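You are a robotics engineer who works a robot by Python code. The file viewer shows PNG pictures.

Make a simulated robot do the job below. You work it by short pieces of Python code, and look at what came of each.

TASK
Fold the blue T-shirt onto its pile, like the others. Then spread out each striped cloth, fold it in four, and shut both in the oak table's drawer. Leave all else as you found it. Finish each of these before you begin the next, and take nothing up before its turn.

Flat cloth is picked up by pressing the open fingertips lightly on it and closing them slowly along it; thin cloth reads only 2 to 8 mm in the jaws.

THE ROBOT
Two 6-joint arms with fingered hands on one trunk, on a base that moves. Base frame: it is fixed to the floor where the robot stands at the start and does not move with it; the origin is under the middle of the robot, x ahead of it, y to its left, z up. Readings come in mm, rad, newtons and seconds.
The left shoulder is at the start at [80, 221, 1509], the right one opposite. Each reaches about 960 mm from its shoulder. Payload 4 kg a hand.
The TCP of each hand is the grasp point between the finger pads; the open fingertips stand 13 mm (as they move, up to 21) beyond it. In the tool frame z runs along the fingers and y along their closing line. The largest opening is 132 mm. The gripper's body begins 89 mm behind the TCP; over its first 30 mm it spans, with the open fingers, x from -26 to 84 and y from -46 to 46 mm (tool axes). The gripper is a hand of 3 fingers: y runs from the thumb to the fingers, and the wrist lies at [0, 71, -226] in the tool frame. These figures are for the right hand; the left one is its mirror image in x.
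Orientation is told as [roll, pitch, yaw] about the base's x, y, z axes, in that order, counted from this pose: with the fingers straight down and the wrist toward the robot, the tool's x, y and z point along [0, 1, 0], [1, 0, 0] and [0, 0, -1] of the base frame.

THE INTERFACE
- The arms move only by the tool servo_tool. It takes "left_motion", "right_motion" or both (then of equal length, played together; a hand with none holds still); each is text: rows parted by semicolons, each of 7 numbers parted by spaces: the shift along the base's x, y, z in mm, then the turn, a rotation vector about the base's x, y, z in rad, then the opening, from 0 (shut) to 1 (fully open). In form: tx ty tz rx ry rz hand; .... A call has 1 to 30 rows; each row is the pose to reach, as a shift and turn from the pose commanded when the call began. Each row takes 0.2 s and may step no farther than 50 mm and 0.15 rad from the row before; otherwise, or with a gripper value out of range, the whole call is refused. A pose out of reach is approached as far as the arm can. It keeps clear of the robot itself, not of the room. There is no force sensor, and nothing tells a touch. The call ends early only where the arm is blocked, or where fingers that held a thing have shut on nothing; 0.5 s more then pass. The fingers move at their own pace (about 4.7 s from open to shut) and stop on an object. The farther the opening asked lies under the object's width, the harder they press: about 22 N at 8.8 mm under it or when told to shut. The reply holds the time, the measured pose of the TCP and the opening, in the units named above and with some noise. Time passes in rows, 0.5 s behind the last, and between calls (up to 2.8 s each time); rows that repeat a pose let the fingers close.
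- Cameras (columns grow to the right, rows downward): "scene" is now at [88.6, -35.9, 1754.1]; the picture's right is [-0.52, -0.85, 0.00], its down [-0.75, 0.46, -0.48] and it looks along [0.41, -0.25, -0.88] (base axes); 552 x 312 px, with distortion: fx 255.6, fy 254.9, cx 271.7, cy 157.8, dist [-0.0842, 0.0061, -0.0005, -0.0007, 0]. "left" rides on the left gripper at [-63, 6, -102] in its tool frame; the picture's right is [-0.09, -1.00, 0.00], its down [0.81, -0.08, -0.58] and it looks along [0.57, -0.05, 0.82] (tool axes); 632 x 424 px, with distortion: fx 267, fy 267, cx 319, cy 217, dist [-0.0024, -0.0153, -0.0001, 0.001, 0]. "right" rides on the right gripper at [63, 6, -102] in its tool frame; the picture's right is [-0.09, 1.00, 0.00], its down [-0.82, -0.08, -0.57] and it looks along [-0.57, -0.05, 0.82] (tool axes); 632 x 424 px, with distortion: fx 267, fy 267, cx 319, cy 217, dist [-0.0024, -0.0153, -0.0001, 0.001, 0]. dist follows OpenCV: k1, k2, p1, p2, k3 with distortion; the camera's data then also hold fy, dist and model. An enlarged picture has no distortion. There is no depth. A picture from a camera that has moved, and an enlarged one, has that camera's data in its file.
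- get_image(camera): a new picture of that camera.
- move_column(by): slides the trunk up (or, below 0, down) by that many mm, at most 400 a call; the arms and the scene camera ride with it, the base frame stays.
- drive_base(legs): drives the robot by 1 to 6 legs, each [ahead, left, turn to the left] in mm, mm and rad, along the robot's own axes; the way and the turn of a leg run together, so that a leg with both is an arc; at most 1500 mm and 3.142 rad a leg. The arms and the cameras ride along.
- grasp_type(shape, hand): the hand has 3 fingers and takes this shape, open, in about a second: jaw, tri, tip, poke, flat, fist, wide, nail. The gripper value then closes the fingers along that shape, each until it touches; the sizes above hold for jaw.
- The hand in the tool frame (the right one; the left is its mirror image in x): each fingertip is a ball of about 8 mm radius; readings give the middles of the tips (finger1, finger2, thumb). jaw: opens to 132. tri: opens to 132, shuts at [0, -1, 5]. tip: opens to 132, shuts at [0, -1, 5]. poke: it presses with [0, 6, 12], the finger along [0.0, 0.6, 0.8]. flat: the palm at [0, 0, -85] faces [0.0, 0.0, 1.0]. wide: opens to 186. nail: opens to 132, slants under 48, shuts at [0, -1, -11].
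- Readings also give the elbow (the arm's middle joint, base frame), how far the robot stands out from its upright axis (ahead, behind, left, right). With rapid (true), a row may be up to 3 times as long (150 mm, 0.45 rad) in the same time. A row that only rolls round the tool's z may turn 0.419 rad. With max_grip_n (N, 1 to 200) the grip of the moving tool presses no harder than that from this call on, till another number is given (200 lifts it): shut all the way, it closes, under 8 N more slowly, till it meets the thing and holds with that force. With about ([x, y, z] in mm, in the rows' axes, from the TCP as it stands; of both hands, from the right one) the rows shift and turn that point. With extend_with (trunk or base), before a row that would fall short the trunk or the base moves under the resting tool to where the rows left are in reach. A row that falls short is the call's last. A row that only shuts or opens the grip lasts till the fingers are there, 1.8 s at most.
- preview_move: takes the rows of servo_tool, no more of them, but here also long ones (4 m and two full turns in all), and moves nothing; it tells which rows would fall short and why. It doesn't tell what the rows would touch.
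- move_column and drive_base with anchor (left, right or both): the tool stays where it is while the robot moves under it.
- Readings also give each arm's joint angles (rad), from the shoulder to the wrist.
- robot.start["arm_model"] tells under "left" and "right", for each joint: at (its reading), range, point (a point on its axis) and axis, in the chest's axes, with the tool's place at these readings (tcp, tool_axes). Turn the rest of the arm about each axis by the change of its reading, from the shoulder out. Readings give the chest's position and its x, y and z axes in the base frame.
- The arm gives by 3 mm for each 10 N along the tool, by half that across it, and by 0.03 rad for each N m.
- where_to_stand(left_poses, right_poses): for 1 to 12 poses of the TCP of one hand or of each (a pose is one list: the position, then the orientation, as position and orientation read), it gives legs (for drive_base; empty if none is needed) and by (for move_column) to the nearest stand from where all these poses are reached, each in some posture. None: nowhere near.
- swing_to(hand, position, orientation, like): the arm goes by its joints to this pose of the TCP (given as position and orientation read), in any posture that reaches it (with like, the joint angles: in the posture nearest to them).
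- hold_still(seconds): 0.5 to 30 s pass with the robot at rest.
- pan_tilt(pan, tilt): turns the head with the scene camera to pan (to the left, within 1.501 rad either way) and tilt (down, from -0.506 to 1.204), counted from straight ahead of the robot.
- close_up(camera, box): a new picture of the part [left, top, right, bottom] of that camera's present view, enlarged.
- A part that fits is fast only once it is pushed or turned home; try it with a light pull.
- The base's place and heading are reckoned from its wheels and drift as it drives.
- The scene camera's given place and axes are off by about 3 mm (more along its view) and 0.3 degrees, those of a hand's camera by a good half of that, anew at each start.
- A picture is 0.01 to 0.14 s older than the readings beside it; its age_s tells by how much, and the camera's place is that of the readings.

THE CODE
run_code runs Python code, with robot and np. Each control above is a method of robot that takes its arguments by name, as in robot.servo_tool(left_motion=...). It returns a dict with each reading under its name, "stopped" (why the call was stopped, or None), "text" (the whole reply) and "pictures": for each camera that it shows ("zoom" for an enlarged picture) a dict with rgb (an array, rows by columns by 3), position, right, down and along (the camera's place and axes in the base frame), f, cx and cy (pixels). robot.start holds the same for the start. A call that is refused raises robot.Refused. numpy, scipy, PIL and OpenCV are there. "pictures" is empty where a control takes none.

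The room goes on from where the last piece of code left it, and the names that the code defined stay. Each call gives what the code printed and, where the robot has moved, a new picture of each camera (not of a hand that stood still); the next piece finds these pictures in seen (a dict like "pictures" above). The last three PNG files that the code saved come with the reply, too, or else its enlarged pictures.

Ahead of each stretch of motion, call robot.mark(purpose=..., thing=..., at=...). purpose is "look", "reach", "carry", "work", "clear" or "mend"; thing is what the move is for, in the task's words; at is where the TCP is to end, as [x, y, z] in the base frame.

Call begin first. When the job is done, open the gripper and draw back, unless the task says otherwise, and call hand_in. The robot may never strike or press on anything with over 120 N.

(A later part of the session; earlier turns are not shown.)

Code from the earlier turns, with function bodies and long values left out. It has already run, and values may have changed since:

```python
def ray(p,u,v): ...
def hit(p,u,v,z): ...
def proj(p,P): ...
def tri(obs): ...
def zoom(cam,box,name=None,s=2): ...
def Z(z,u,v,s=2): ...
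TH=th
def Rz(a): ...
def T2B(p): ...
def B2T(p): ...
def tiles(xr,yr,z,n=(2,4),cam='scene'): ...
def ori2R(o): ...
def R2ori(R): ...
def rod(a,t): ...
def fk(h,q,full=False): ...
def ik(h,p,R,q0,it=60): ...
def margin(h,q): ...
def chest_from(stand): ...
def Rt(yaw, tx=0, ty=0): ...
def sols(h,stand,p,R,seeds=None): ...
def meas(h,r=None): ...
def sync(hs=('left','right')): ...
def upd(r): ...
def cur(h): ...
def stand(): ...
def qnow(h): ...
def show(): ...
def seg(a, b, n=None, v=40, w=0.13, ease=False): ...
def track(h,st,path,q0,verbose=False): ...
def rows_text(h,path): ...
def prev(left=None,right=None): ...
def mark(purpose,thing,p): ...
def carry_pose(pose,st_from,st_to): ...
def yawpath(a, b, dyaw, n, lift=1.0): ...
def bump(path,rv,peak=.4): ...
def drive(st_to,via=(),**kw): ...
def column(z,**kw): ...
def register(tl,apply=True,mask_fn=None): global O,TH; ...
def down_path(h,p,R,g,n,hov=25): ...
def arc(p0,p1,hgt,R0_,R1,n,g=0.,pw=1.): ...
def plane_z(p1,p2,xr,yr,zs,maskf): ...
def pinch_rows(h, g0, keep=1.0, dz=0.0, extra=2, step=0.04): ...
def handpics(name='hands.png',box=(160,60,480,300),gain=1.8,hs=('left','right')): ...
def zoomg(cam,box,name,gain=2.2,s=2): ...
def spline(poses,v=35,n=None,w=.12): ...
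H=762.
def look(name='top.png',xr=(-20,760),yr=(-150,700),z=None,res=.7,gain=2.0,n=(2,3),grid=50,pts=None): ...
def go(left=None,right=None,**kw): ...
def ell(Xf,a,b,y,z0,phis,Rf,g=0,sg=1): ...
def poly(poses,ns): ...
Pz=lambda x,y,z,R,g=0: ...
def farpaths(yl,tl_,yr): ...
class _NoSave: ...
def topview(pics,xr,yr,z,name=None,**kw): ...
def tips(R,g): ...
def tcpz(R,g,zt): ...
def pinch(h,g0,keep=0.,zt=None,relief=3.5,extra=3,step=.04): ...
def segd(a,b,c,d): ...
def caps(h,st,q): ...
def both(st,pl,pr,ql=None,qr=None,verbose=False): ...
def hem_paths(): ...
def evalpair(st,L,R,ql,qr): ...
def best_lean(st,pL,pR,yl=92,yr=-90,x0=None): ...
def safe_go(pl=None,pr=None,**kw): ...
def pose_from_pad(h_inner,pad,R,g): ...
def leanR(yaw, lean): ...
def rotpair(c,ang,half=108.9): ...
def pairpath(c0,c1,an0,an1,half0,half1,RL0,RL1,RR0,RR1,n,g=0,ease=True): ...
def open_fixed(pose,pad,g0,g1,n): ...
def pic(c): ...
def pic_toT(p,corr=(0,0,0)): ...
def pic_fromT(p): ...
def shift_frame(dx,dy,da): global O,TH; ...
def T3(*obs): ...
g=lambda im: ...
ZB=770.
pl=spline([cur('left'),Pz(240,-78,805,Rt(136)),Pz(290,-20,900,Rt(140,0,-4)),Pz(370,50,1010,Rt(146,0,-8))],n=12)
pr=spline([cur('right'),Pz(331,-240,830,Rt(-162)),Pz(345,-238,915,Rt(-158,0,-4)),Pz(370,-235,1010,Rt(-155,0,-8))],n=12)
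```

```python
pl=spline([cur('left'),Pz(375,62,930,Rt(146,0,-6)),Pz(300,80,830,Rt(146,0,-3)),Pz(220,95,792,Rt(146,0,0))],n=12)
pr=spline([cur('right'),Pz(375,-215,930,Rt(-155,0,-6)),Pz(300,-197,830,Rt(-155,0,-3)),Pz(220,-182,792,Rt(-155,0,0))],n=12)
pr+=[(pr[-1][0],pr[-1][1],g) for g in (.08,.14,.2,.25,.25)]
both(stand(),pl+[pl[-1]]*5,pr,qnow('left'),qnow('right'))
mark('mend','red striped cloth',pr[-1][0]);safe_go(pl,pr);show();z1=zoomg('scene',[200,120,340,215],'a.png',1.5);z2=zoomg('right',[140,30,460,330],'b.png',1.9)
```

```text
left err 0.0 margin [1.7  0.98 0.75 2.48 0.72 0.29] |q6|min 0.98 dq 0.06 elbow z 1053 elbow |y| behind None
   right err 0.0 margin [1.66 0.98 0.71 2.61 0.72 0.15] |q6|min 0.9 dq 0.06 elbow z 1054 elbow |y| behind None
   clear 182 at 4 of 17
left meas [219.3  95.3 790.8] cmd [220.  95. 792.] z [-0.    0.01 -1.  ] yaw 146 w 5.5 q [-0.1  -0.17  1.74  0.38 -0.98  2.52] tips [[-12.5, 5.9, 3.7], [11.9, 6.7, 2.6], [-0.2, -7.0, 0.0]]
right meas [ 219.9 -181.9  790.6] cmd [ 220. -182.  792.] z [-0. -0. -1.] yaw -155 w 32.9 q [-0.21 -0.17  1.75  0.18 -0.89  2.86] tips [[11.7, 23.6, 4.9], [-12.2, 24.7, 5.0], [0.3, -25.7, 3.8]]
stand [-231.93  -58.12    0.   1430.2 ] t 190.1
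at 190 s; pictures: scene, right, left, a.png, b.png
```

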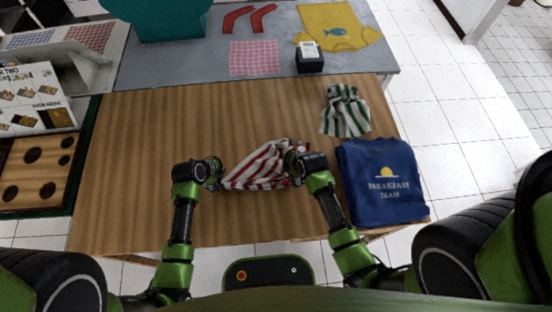

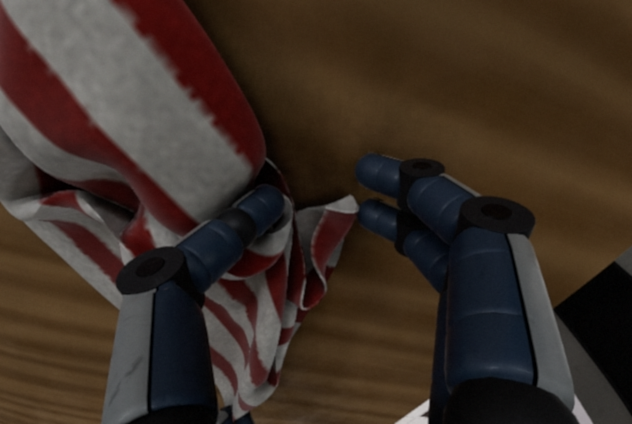

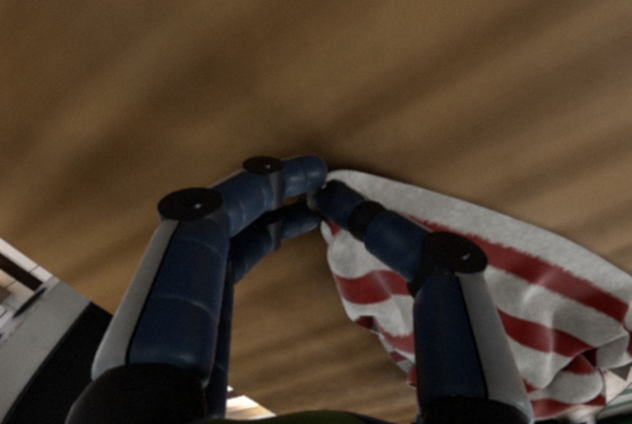

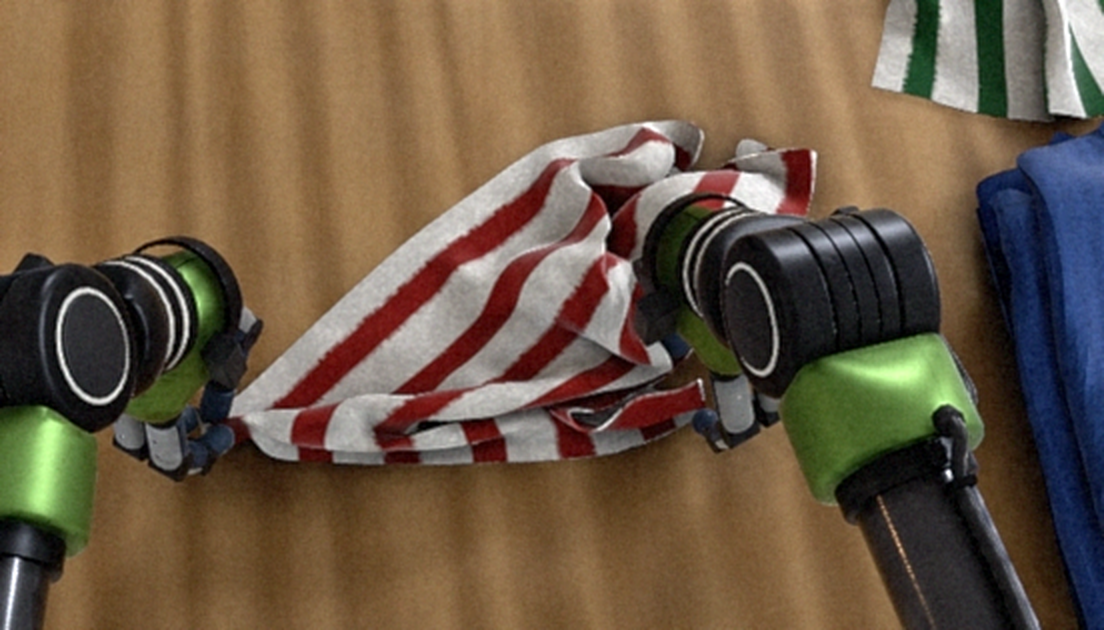

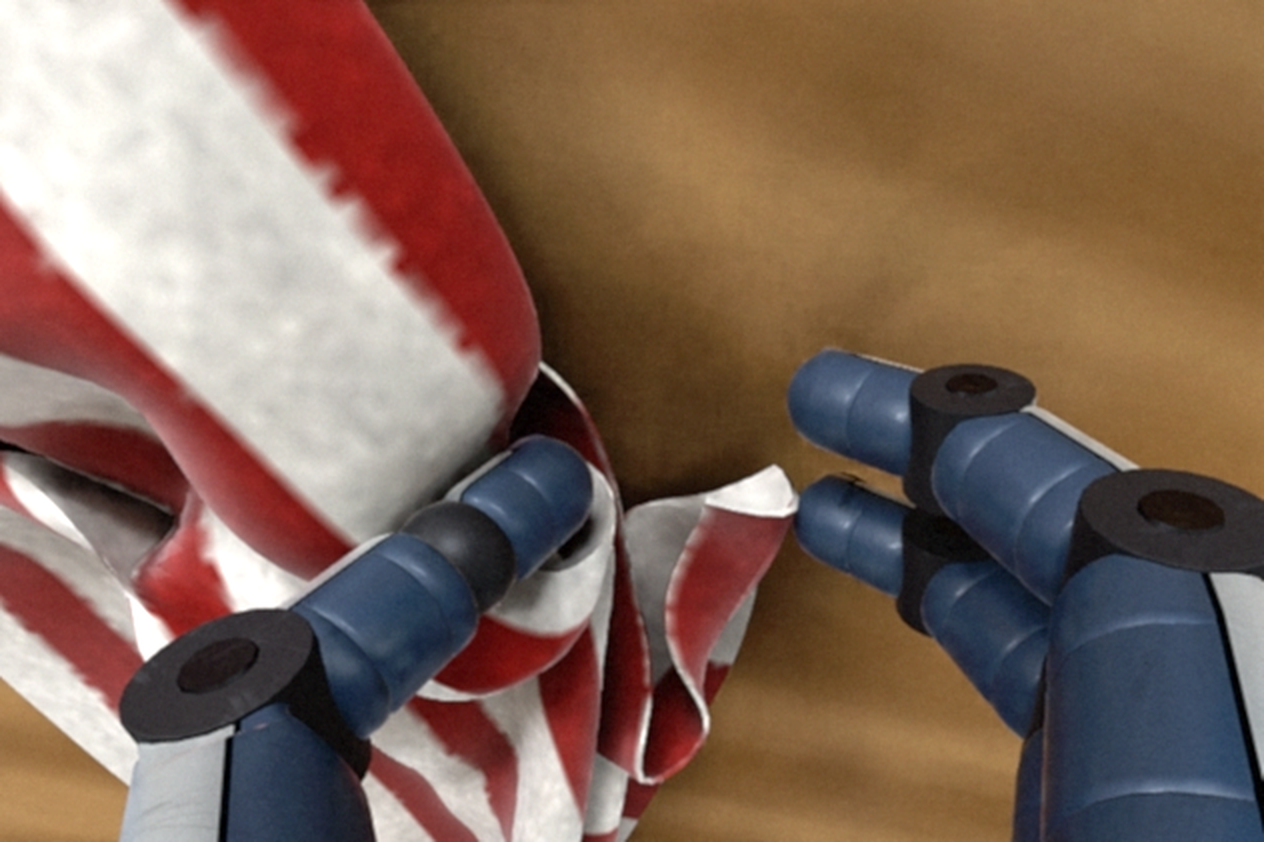

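```python
z1=zoomg('scene',[262,160,312,195],'a.png',1.6)
A=dict(seen)
```

```text
at 190 s; pictures: a.png
```

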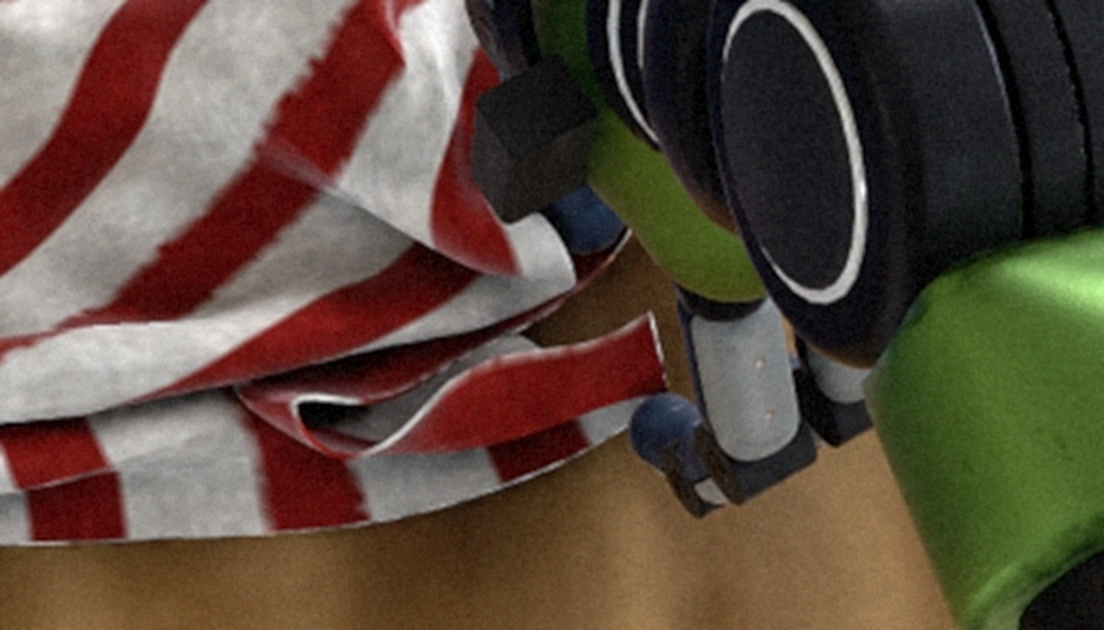

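```python
print('B',T3(Z(z1,650,312),Z(z2,707,500)),'alt',T3(Z(z1,650,312),Z(z2,778,466)))
print('hem',T3(Z(z1,668,392),Z(z2,795,512)))
print('side mid',T3(Z(z1,450,382),Z(z2,670,640)))
print('side loop',T3(Z(z1,350,455),Z(z2,708,722)),T3(Z(z1,297,405),Z(z2,643,778)))
print('next edge',T3(Z(z1,530,325),Z(z2,620,515)),T3(Z(z1,630,235),Z(z2,600,450)))
print(cur('right')[0]+tips(cur('right')[1],.25))
```

```text
B (array([ 217.3, -177.4,  789.8]), array([1.9, 1.9])) alt (array([ 212.7, -182.3,  790.5]), array([8.4, 8.4]))
hem (array([ 200.9, -178.9,  787. ]), array([1.3, 1.3]))
side mid (array([ 209.8, -134.8,  778.8]), array([2., 2.]))
side loop (array([ 194.1, -112.9,  779.8]), array([3.2, 3.2])) (array([ 204.2, -101.6,  788.9]), array([1.4, 1.4]))
next edge (array([ 226.9, -154. ,  765.8]), array([1.2, 1.2])) (array([ 237.1, -176.5,  783.2]), array([2.5, 2.5]))
[[ 202.87 -203.23  787.2 ]
 [ 192.72 -181.48  787.2 ]
 [ 243.11 -171.22  787.9 ]]
at 190 s; pictures: none, as the robot has not moved
```

```python
RR=Rt(-157)
pr=[Pz(220,-182,803,Rt(-155),.25),Pz(216,-180,814,Rt(-155),.22),Pz(204,-172,816,RR,.2),Pz(202,-170,808,RR,.2),Pz(202,-170,796,RR,.2),Pz(202,-170,787,RR,.2)]
mark('mend','red striped cloth',pr[-1][0]);safe_go(None,pr);show();z2=zoomg('right',[220,110,420,300],'b.png',1.9)
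```

```text
STOPPED: stopped in row 6 (right hand): the held thing left the tool; the commanded pose is now the measured one
time: 191.6
left_position: [919.5, -27.7, 790.8]
left_orientation: [-0.004, -0.005, 2.18]
left_grip_width: 5.5
left_shape: jaw
left_fingertips: [[-12.5, 5.9, 3.7], [11.9, 6.7, 2.6], [-0.2, -7.0, 0.0]]
left_joint angles: [-0.098, -0.169, 0.0, 1.744, 0.377, -0.977, 2.524]
left_elbow: [570.9, 181.0, 1054.0]
right_position: [807.4, -268.4, 794.8]
right_orientation: [0.002, -0.002, -3.103]
right_grip_width: 25.2
right_shape: jaw
right_fingertips: [[12.4, 20.5, 5.5], [-12.3, 21.4, 5.8], [-0.7, -21.7, 4.4]]
right_joint angles: [-0.271, -0.216, 0.0, 1.796, 0.105, -0.888, 2.974]
right_elbow: [395.0, -239.0, 1056.0]
right joints allow a turn about the tool's z of: [0.0, -1.92]
trunk travel left (down, up): [-683.0, 157.0]
robot x, y, heading: [440.0, -9.6, -0.36]
stands out: [510.0, 290.0, 300.0, 310.0]
chest position: [443.2, -8.9, 1430.2]
chest axes: [[0.9352, -0.3541, -0.0014], [0.3541, 0.9352, 0.0], [0.0013, -0.0005, 1.0]]
head pan, tilt: [-0.099, 1.1]
stopped in row 6 (right hand): the held thing left the tool; the commanded pose is now the measured one
left meas [219.5  95.2 790.8] cmd [220.  95. 792.] z [-0.    0.01 -1.  ] yaw 146 w 5.5 q [-0.1  -0.17  1.74  0.38 -0.98  2.52] tips [[-12.5, 5.9, 3.7], [11.9, 6.7, 2.6], [-0.2, -7.0, 0.0]]
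right meas [ 201.2 -169.7  794.8] cmd [ 201.2 -169.7  794.8] z [-0. -0. -1.] yaw -157 w 25.2 q [-0.27 -0.22  1.8   0.1  -0.89  2.97] tips [[12.4, 20.5, 5.5], [-12.3, 21.4, 5.8], [-0.7, -21.7, 4.4]]
stand [-231.84  -58.09    0.   1430.2 ] t 191.6
at 192 s; pictures: scene, right, b.png
```

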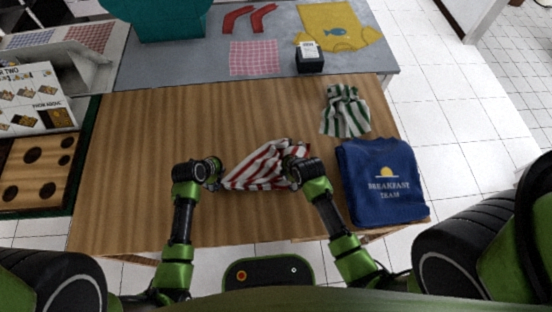

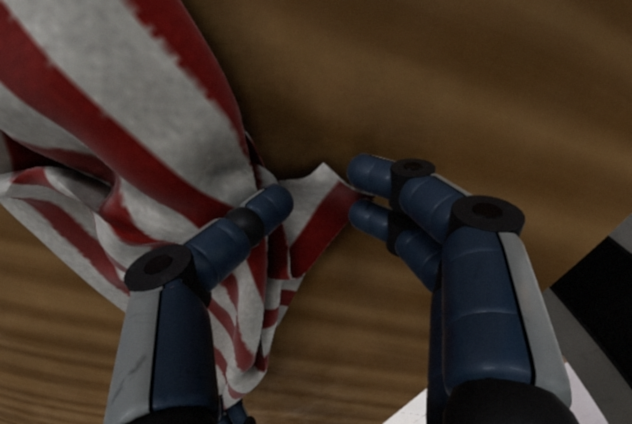

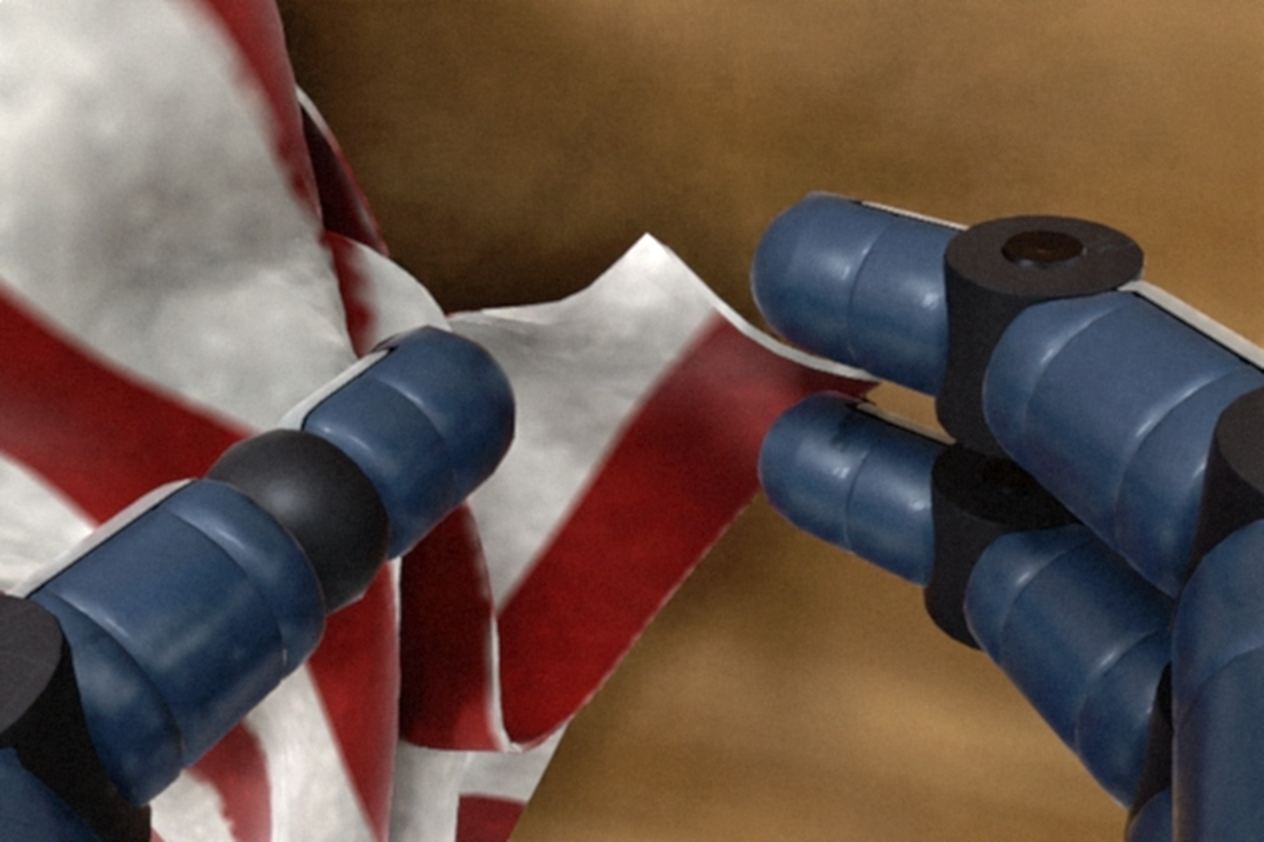

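```python
z1=zoomg('scene',[262,162,312,200],'a.png',1.6)
_=topview([pic('right'),z2],(130,260),(-220,-90),768,'c.png',res=.2,grid=10,gain=1.9,pts=cur('right')[0]+tips(cur('right')[1],.2))
```

```text
at 192 s; pictures: a.png, c.png
```

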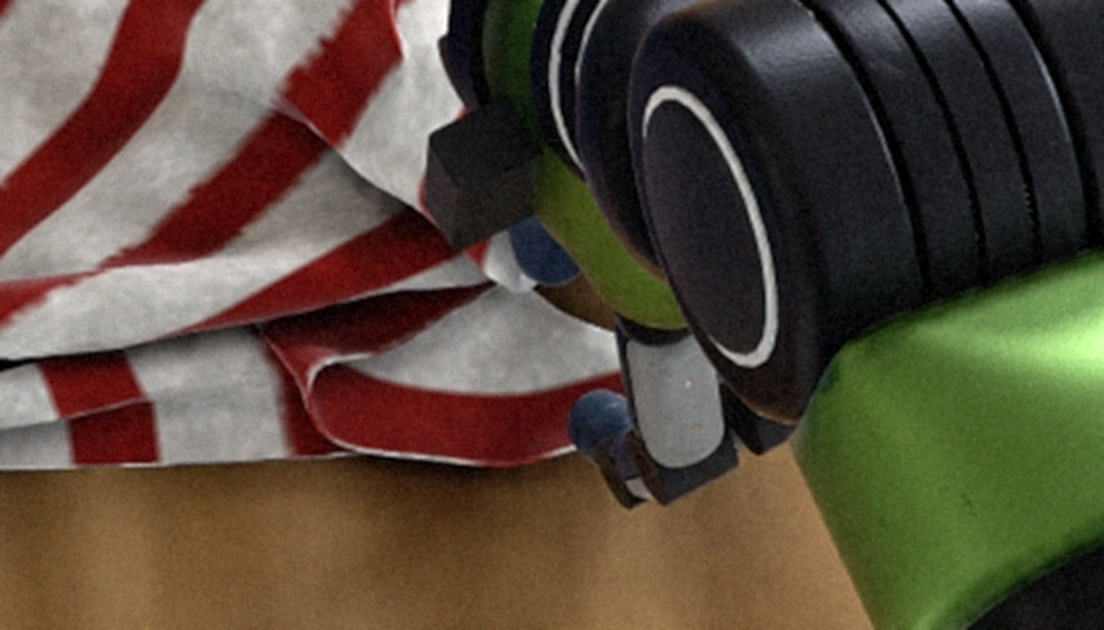

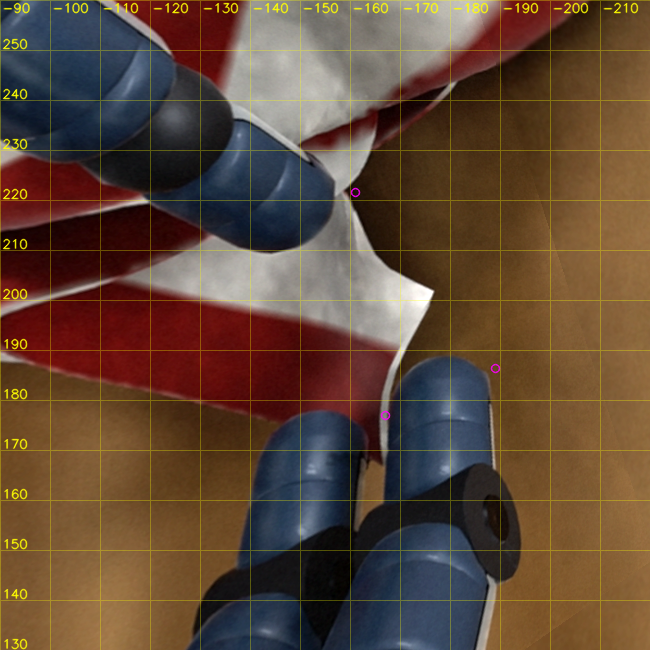

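```python
RR=Rt(-150);g=.19
gr=pose_from_pad('thumb',(199,-151,ZB+1.5),RR,g); print(gr[0]+tips(RR,g))
pr=[(gr[0]+[6,-2,24],RR,g),(gr[0]+[0,0,14],RR,g),(gr[0]+[0,0,4],RR,g),(gr[0]+[0,0,-1],RR,g)]
mark('mend','red striped cloth',gr[0]);safe_go(None,pr);show()
go(None,pinch('right',g,.8,step=.03,relief=2.5),max_grip_n=16);show();z2=zoomg('right',[220,110,420,300],'b.png',1.9)
```

```text
[[ 168.56 -182.43  770.8 ]
 [ 156.56 -161.65  770.8 ]
 [ 199.   -151.    771.5 ]]
left meas [219.2  95.2 791. ] cmd [220.  95. 792.] z [-0.    0.01 -1.  ] yaw 146 w 5.5 q [-0.1  -0.17  1.74  0.38 -0.98  2.52] tips [[-12.5, 5.9, 3.7], [11.9, 6.7, 2.6], [-0.2, -7.0, 0.0]]
right meas [ 180.5 -161.5  776.1] cmd [ 180.3 -161.8  774.6] z [ 0. -0. -1.] yaw -150 w 25.5 q [-0.29 -0.25  1.77  0.2  -0.84  2.83] tips [[12.3, 20.8, 5.2], [-12.3, 21.4, 5.8], [-0.3, -20.9, 4.5]]
stand [-232.38  -58.08    0.   1430.3 ] t 192.8
left meas [219.3  95.3 790.8] cmd [220.  95. 792.] z [-0.    0.01 -1.  ] yaw 146 w 5.5 q [-0.1  -0.17  1.74  0.38 -0.98  2.52] tips [[-12.5, 5.9, 3.7], [11.9, 6.7, 2.6], [-0.2, -7.0, 0.0]]
right meas [ 187.8 -157.6  777.3] cmd [ 187.6 -157.6  777.1] z [-0. -0. -1.] yaw -150 w 7.0 q [-0.29 -0.23  1.76  0.19 -0.85  2.85] tips [[12.4, 5.3, 3.3], [-11.9, 6.0, 3.0], [-0.4, -4.8, 0.1]]
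stand [-232.06  -58.07    0.   1430.2 ] t 195.1
at 195 s; pictures: scene, right, b.png
```

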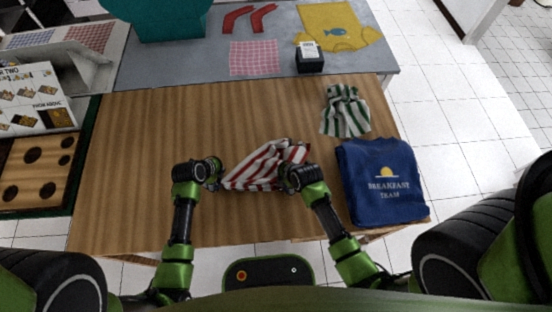

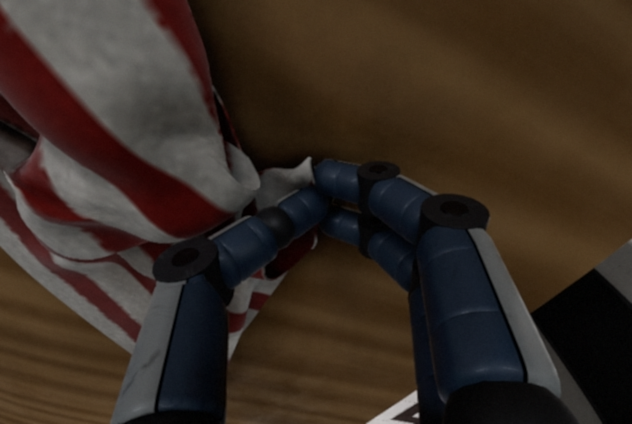

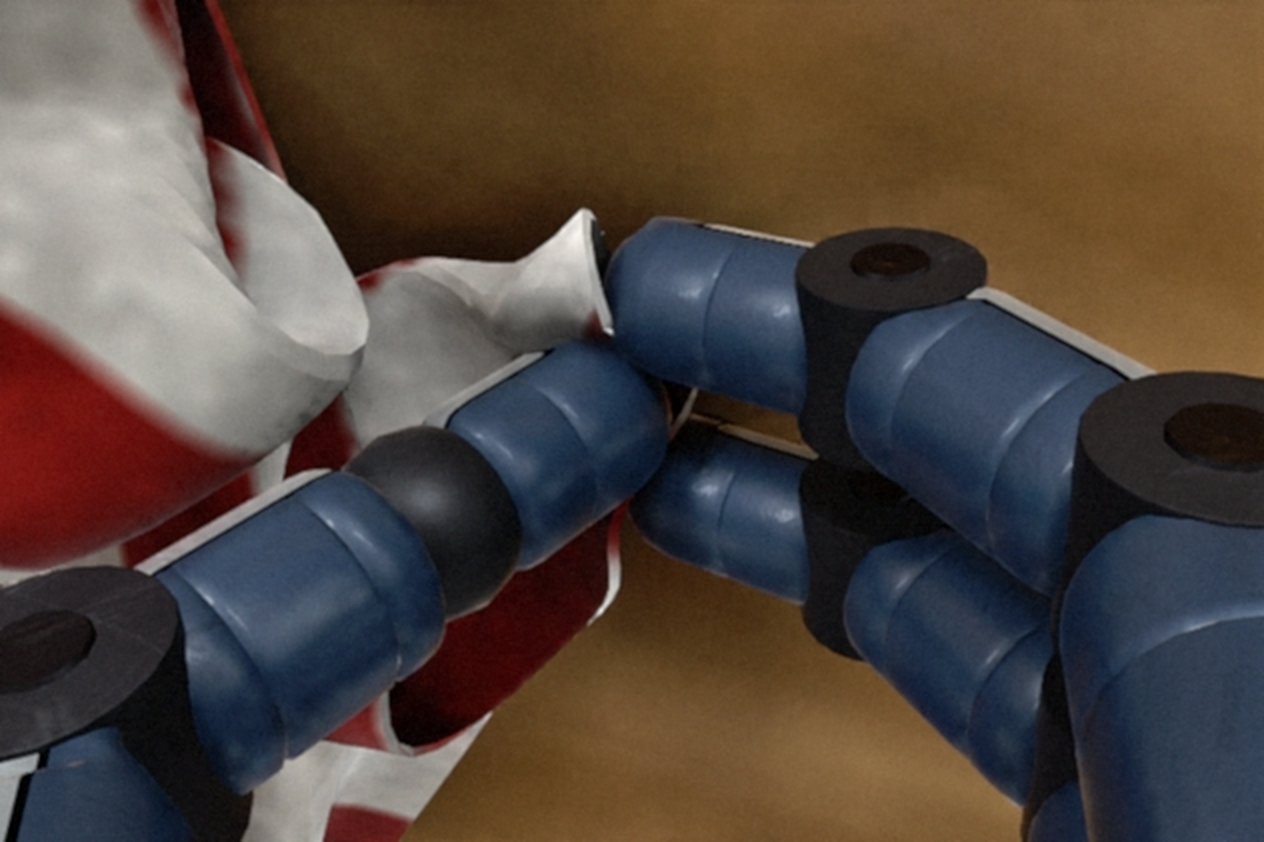

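```python
pl=spline([cur('left'),Pz(225,95,815,Rt(146)),Pz(290,90,910,Rt(146,0,-4)),Pz(390,80,1020,Rt(146,0,-8))],n=12)
pr=spline([cur('right'),Pz(195,-165,805,Rt(-150)),Pz(285,-205,910,Rt(-148,0,-4)),Pz(390,-228,1020,Rt(-146,0,-8))],n=12)
both(stand(),pl,pr,qnow('left'),qnow('right'))
mark('work','red striped cloth',pl[-1][0]);safe_go(pl,pr);show();z1=zoomg('scene',[190,70,350,190],'a.png',1.5)
```

```text
left err 0.0 margin [1.76 1.   0.66 2.5  0.63 0.32] |q6|min 1.04 dq 0.05 elbow z 1053 elbow |y| behind None
   right err 0.0 margin [1.61 0.93 0.64 2.5  0.61 0.19] |q6|min 0.93 dq 0.06 elbow z 1054 elbow |y| behind None
   clear 164 at 0 of 12
left meas [ 389.1   79.7 1018.7] cmd [ 390.   80. 1020.] z [ 0.13  0.   -0.99] yaw 146 w 5.5 q [-0.1   0.3   1.84  0.31 -1.38  2.68] tips [[-12.5, 5.9, 3.7], [11.9, 6.7, 2.6], [-0.2, -7.0, 0.0]]
right meas [ 389.7 -228.1 1020.1] cmd [ 390. -228. 1020.] z [ 0.14 -0.   -0.99] yaw -146 w 4.4 q [-0.02  0.29  1.86  0.35 -1.41  2.62] tips [[12.4, 2.9, 2.1], [-11.9, 6.0, 3.0], [0.0, -3.5, 0.1]]
stand [-229.74  -58.25    0.   1430.2 ] t 198.0
at 198 s; pictures: scene, right, left, a.png
```

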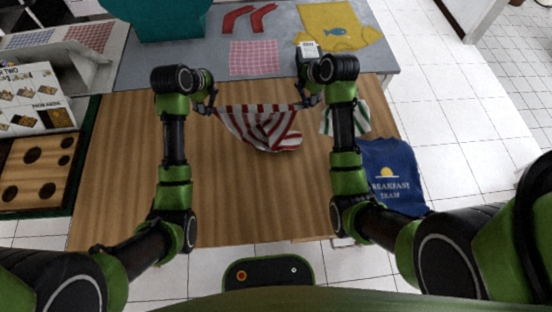

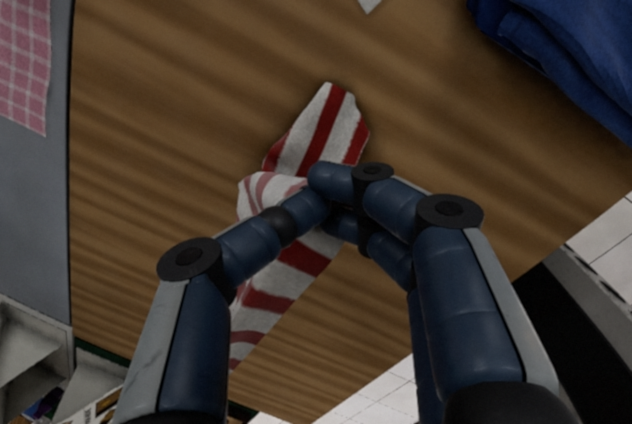

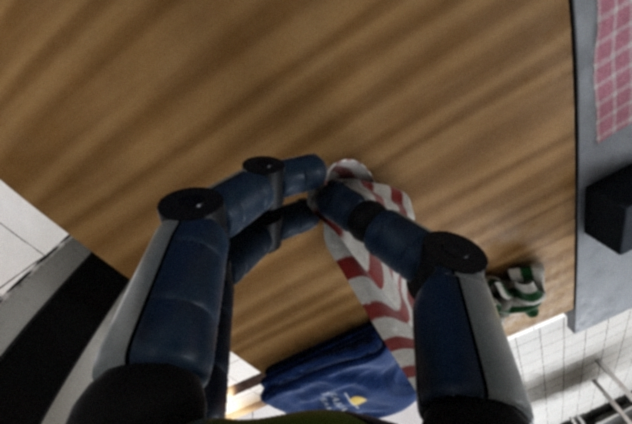

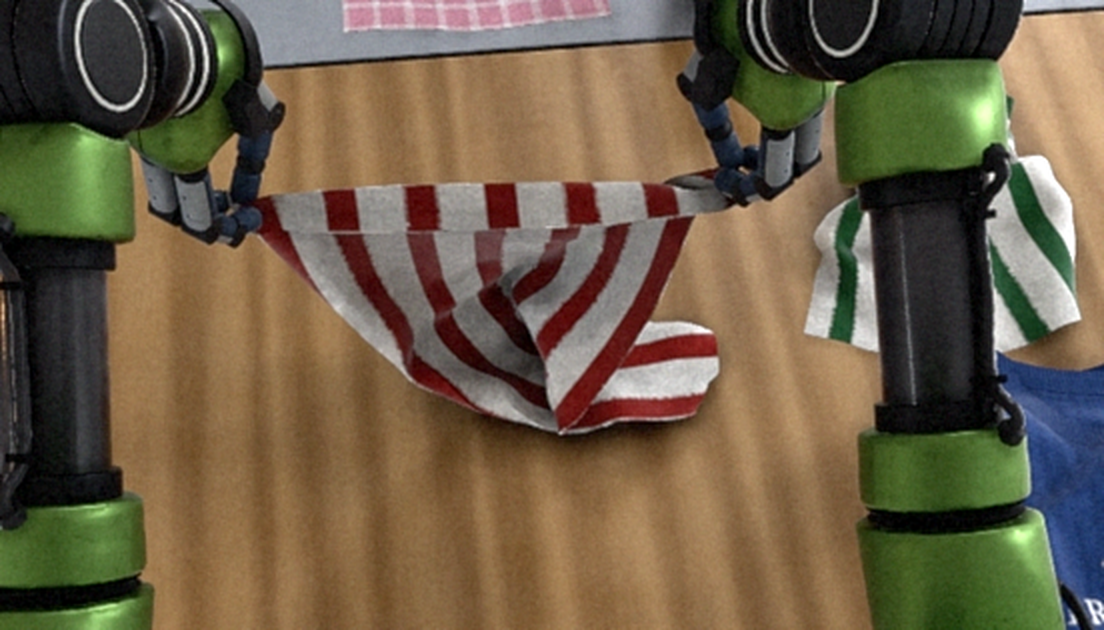

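```python
mark('work','red striped cloth',(390,80,1172))
column(1582);show();z1=zoomg('scene',[190,70,350,190],'a.png',1.5)
```

```text
left meas [ 390.1   80.  1170.1] cmd [ 390.1   80.  1170.1] z [ 0.13  0.   -0.99] yaw 146 w 5.5 q [-0.1   0.3   1.84  0.31 -1.38  2.68] tips [[-12.5, 5.9, 3.7], [11.9, 6.7, 2.6], [-0.2, -7.0, 0.0]]
right meas [ 391.  -228.5 1170.7] cmd [ 391.  -228.5 1170.7] z [ 0.14 -0.   -0.99] yaw -146 w 4.4 q [-0.02  0.29  1.86  0.35 -1.4   2.62] tips [[12.4, 2.9, 2.1], [-12.0, 4.8, 3.5], [0.0, -3.5, 0.1]]
stand [-229.07  -58.31    0.   1581.3 ] t 200.6
at 201 s; pictures: scene, right, left, a.png
```

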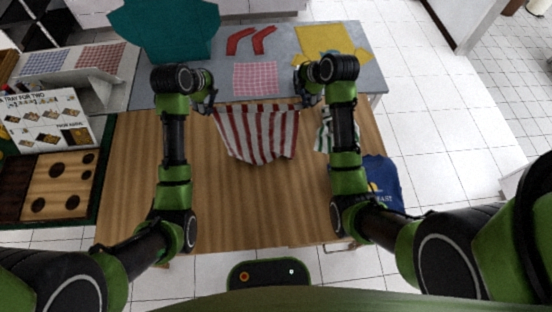

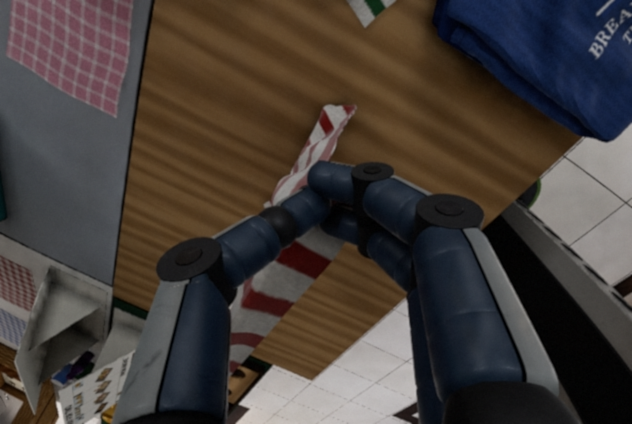

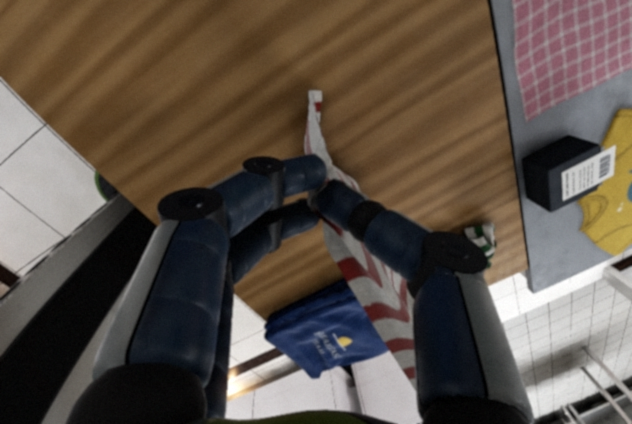

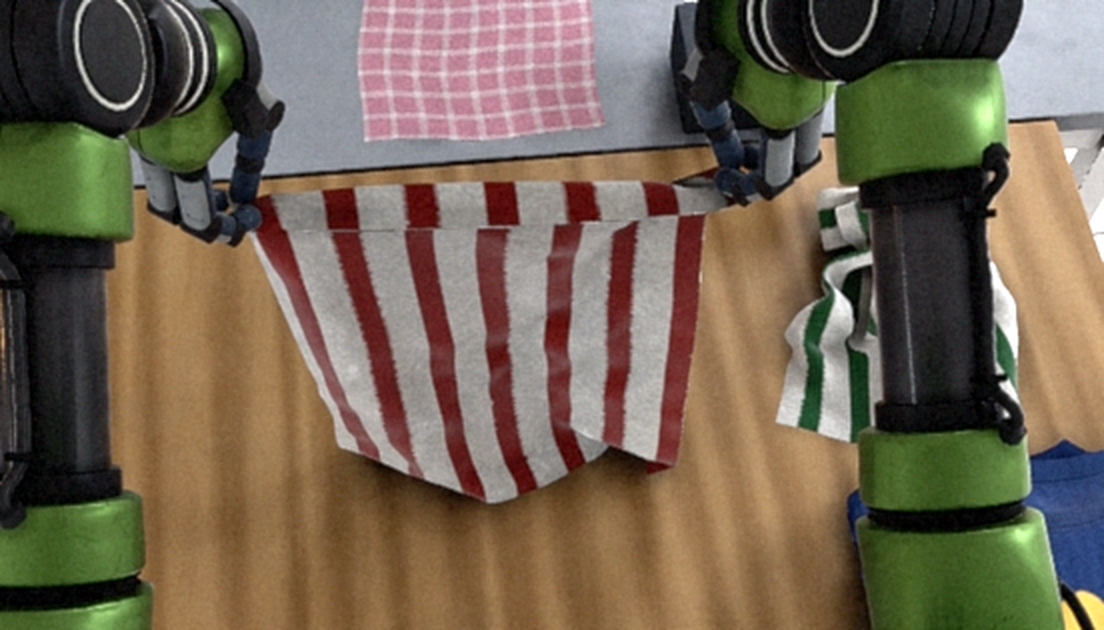

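```python
A=dict(seen)
print('BL',T3(Z(z1,337,447),(A['left'],309,91)),'BR',T3(Z(z1,675,463),(A['right'],356,106)))
for X in (360,390): 
    o,d=ray(*Z(z1,490,502)); o=B2T(o); d=Rz(-TH)@d; print(o+d*(X-o[0])/d[0])
```

```text
BL (array([413.8,  76.2, 803.7]), array([4.8, 4.8])) BR (array([ 370.9, -217.7,  792.7]), array([4.8, 4.8]))
[360.   -48.69 773.19]
[390.   -47.75 709.53]
at 201 s; pictures: none, as the robot has not moved
```

```python
RLa=Rt(146,0,-15);RRa=Rt(-146,0,-15)
def two(x,z,RL_,RR_,yl=78,yr=-232): return Pz(x,yl,z,RL_),Pz(x,yr,z,RR_)
k=[two(430,1195,RLa,RRa),two(505,1198,RLa,RRa)]
pl=spline([cur('left')]+[a for a,b in k],n=7);pr=spline([cur('right')]+[b for a,b in k],n=7)
pl+=[pl[-1]]*2;pr+=[pr[-1]]*2
k=[two(505,1198,RLa,RRa),two(470,1150,RLa,RRa),two(300,985,Rt(146,0,-18),Rt(-146,0,-18)),two(135,835,Rt(146,0,-22),Rt(-146,0,-22)),two(105,810,Rt(146,0,-24),Rt(-146,0,-24))]
l2=spline([a for a,b in k],n=20);r2=spline([b for a,b in k],n=20)
both(stand(),pl+l2,pr+r2,qnow('left'),qnow('right'))
mark('work','red striped cloth',l2[-1][0]);safe_go(pl+l2,pr+r2);show();t=look(xr=(0,600),yr=(-380,250),z=H+2,res=.6,gain=1.5)
```

```text
left err 34.0 margin [1.47 0.7  0.73 0.   0.66 0.33] |q6|min 0.09 dq 1.1 elbow z 1204 elbow |y| behind 263
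   right err 0.0 margin [1.82 0.68 0.72 0.94 0.63 0.4 ] |q6|min 0.33 dq 0.35 elbow z 1205 elbow |y| behind 224
   clear 209 at 0 of 29
left meas [104.2  78.2 811. ] cmd [105.  78. 810.] z [ 0.41 -0.   -0.91] yaw 143 w 5.5 q [-0.38 -0.45  1.39  2.84 -0.14  0.01] tips [[-12.5, 5.9, 3.7], [11.9, 6.7, 2.6], [-0.2, -7.0, 0.0]]
right meas [ 104.5 -231.7  811.2] cmd [ 105. -232.  810.] z [ 0.41  0.   -0.91] yaw -144 w 4.4 q [-0.06 -0.47  1.4   1.91 -0.34  0.78] tips [[12.4, 2.9, 2.1], [-12.0, 4.8, 3.5], [0.0, -3.5, 0.1]]
stand [-233.45  -58.07    0.   1581.4 ] t 208.7
at 209 s; pictures: scene, right, left, top.png
```

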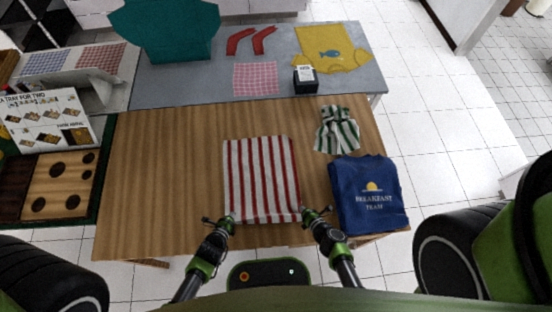

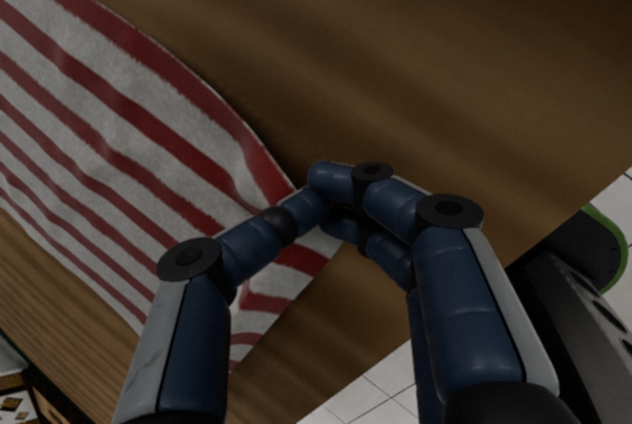

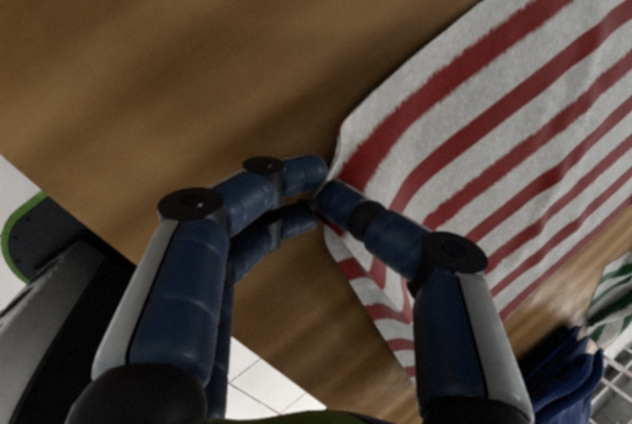

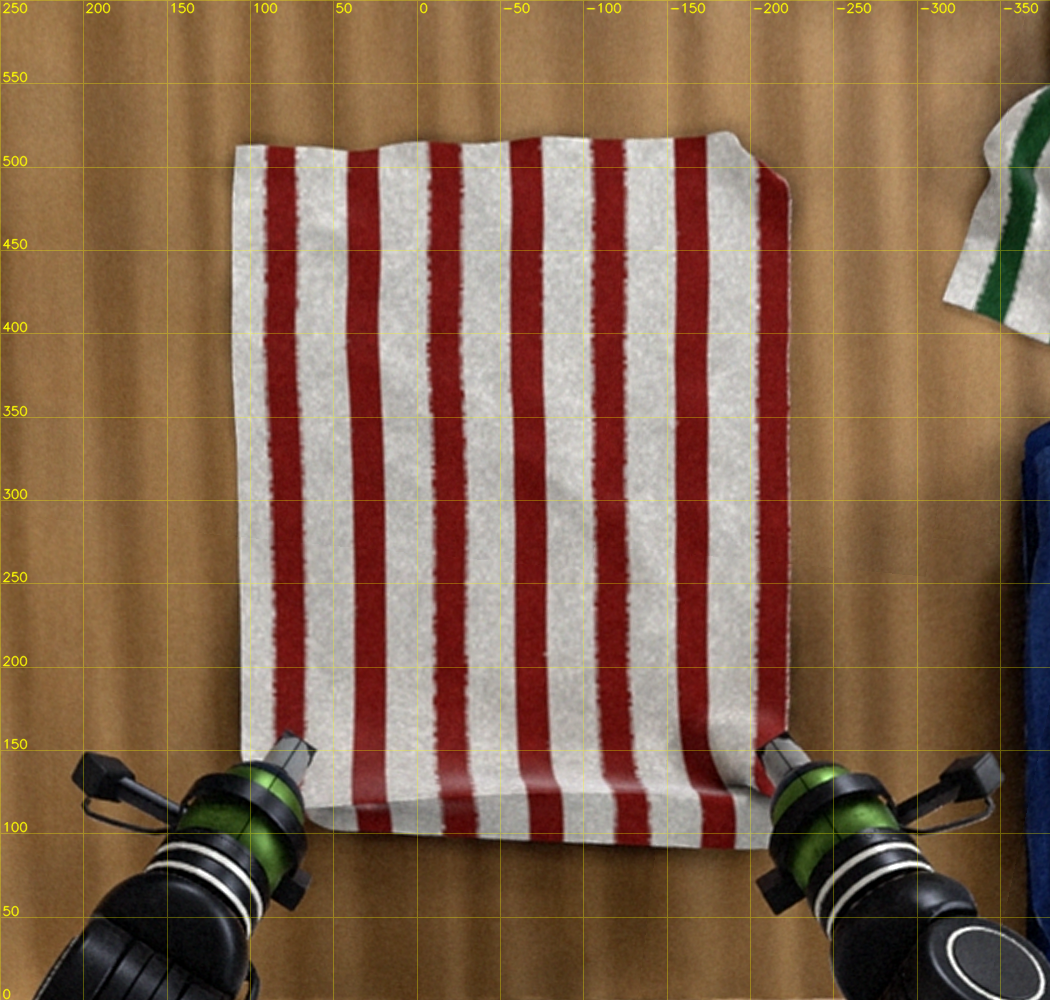

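```python
k=[two(92,797,Rt(146,0,-18),Rt(-146,0,-18),80,-231),two(84,786,Rt(146,0,-12),Rt(-146,0,-12),81,-230),two(84,780,Rt(146,0,-10),Rt(-146,0,-10),81,-230)]
pl=spline([cur('left')]+[a for a,b in k],n=6);pr=spline([cur('right')]+[b for a,b in k],n=6)
ol=[(pl[-1][0]+pl[-1][1][:,1]*[1,1,0]*66*g*.6+[0,0,66*g*.17],pl[-1][1],g) for g in (.05,.1,.15,.2,.25)]
or_=[(pr[-1][0]+pr[-1][1][:,1]*[1,1,0]*66*g*.6+[0,0,66*g*.17],pr[-1][1],g) for g in (.05,.1,.15,.2,.25)]
ul=spline([ol[-1],(ol[-1][0]+[-3,8,25],Rt(146,0,-6),.25),Pz(120,150,900,Rt(135,0,0),.22)],n=6)
ur=spline([or_[-1],(or_[-1][0]+[-3,-8,25],Rt(-146,0,-6),.25),Pz(120,-280,900,Rt(-135,0,0),.22)],n=6)
both(stand(),pl+ol+ul,pr+or_+ur,qnow('left'),qnow('right'))
mark('work','red striped cloth',pl[-1][0]);safe_go(pl,pr)
mark('clear','red striped cloth',ul[-1][0]);safe_go(ol+ul,or_+ur);show();t=look(xr=(0,600),yr=(-380,250),z=H+2,res=.6,gain=1.5)
```

```text
left err 0.0 margin [1.49 0.68 0.78 0.25 0.96 0.83] |q6|min 0.09 dq 0.53 elbow z 1218 elbow |y| behind 211
   right err 0.0 margin [1.63 0.68 0.79 1.07 0.91 1.09] |q6|min 0.32 dq 0.25 elbow z 1219 elbow |y| behind 195
   clear 210 at 0 of 17
left meas [119.  149.5 900.6] cmd [120. 150. 900.] z [ 0.  0. -1.] yaw 135 w 28.5 q [ 0.15 -0.38  1.79  0.64 -1.04  1.97] tips [[-11.9, 23.1, 6.5], [12.3, 22.7, 5.6], [0.5, -24.1, 4.1]]
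right meas [ 118.9 -280.2  900.9] cmd [ 120. -280.  900.] z [-0.  0. -1.] yaw -135 w 29.2 q [ 0.24 -0.38  1.78  0.66 -1.1   1.91] tips [[12.0, 23.3, 6.1], [-11.7, 22.9, 4.8], [-0.1, -24.7, 4.6]]
stand [-233.42  -58.16    0.   1582.4 ] t 213.6
at 214 s; pictures: scene, right, left, top.png
```

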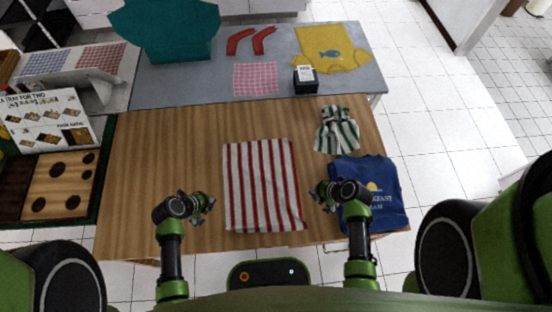

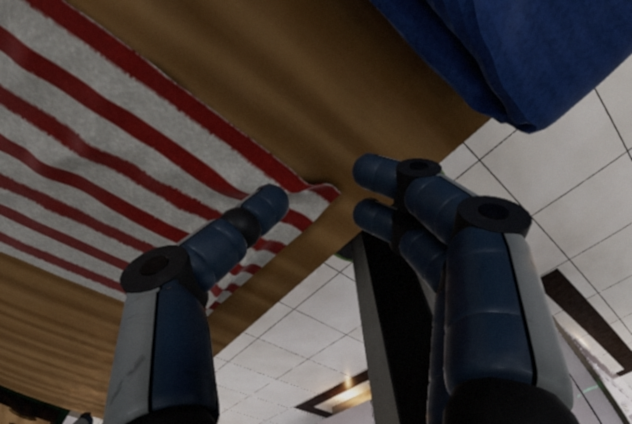

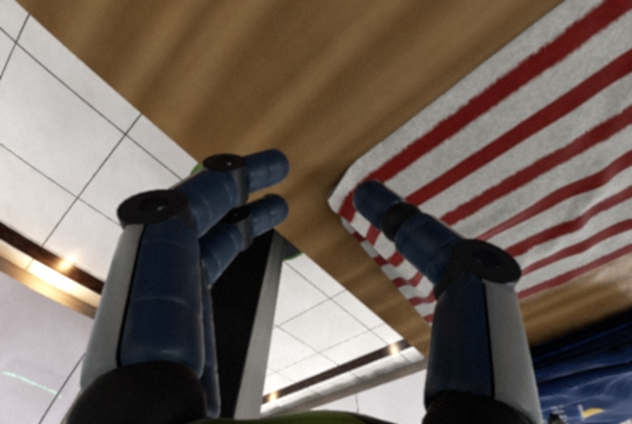

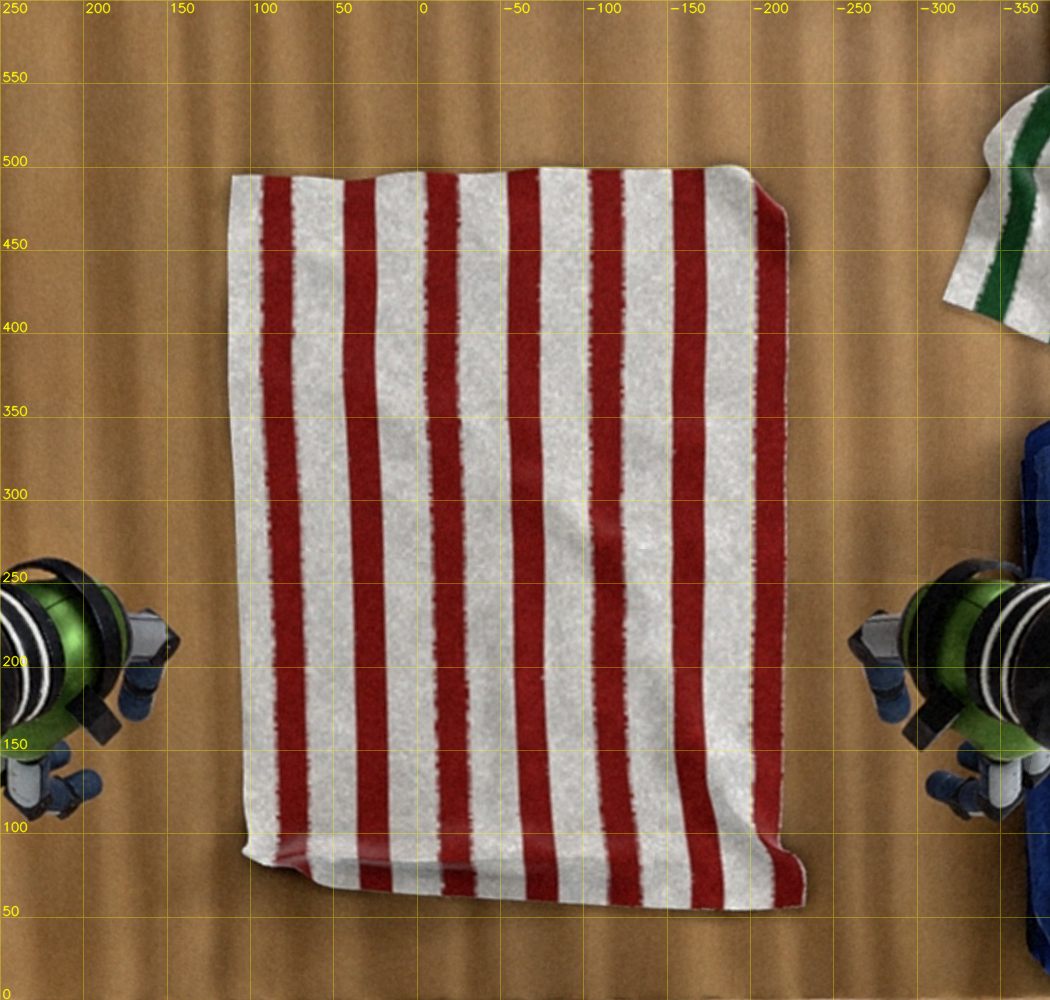

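```python
z1=zoomg('left',[300,140,460,330],'a.png',1.8);z2=zoomg('scene',[215,205,315,245],'b.png',1.5);z3=zoomg('scene',[262,128,312,160],'c.png',1.5)
```

```text
at 214 s; pictures: a.png, b.png, c.png
```

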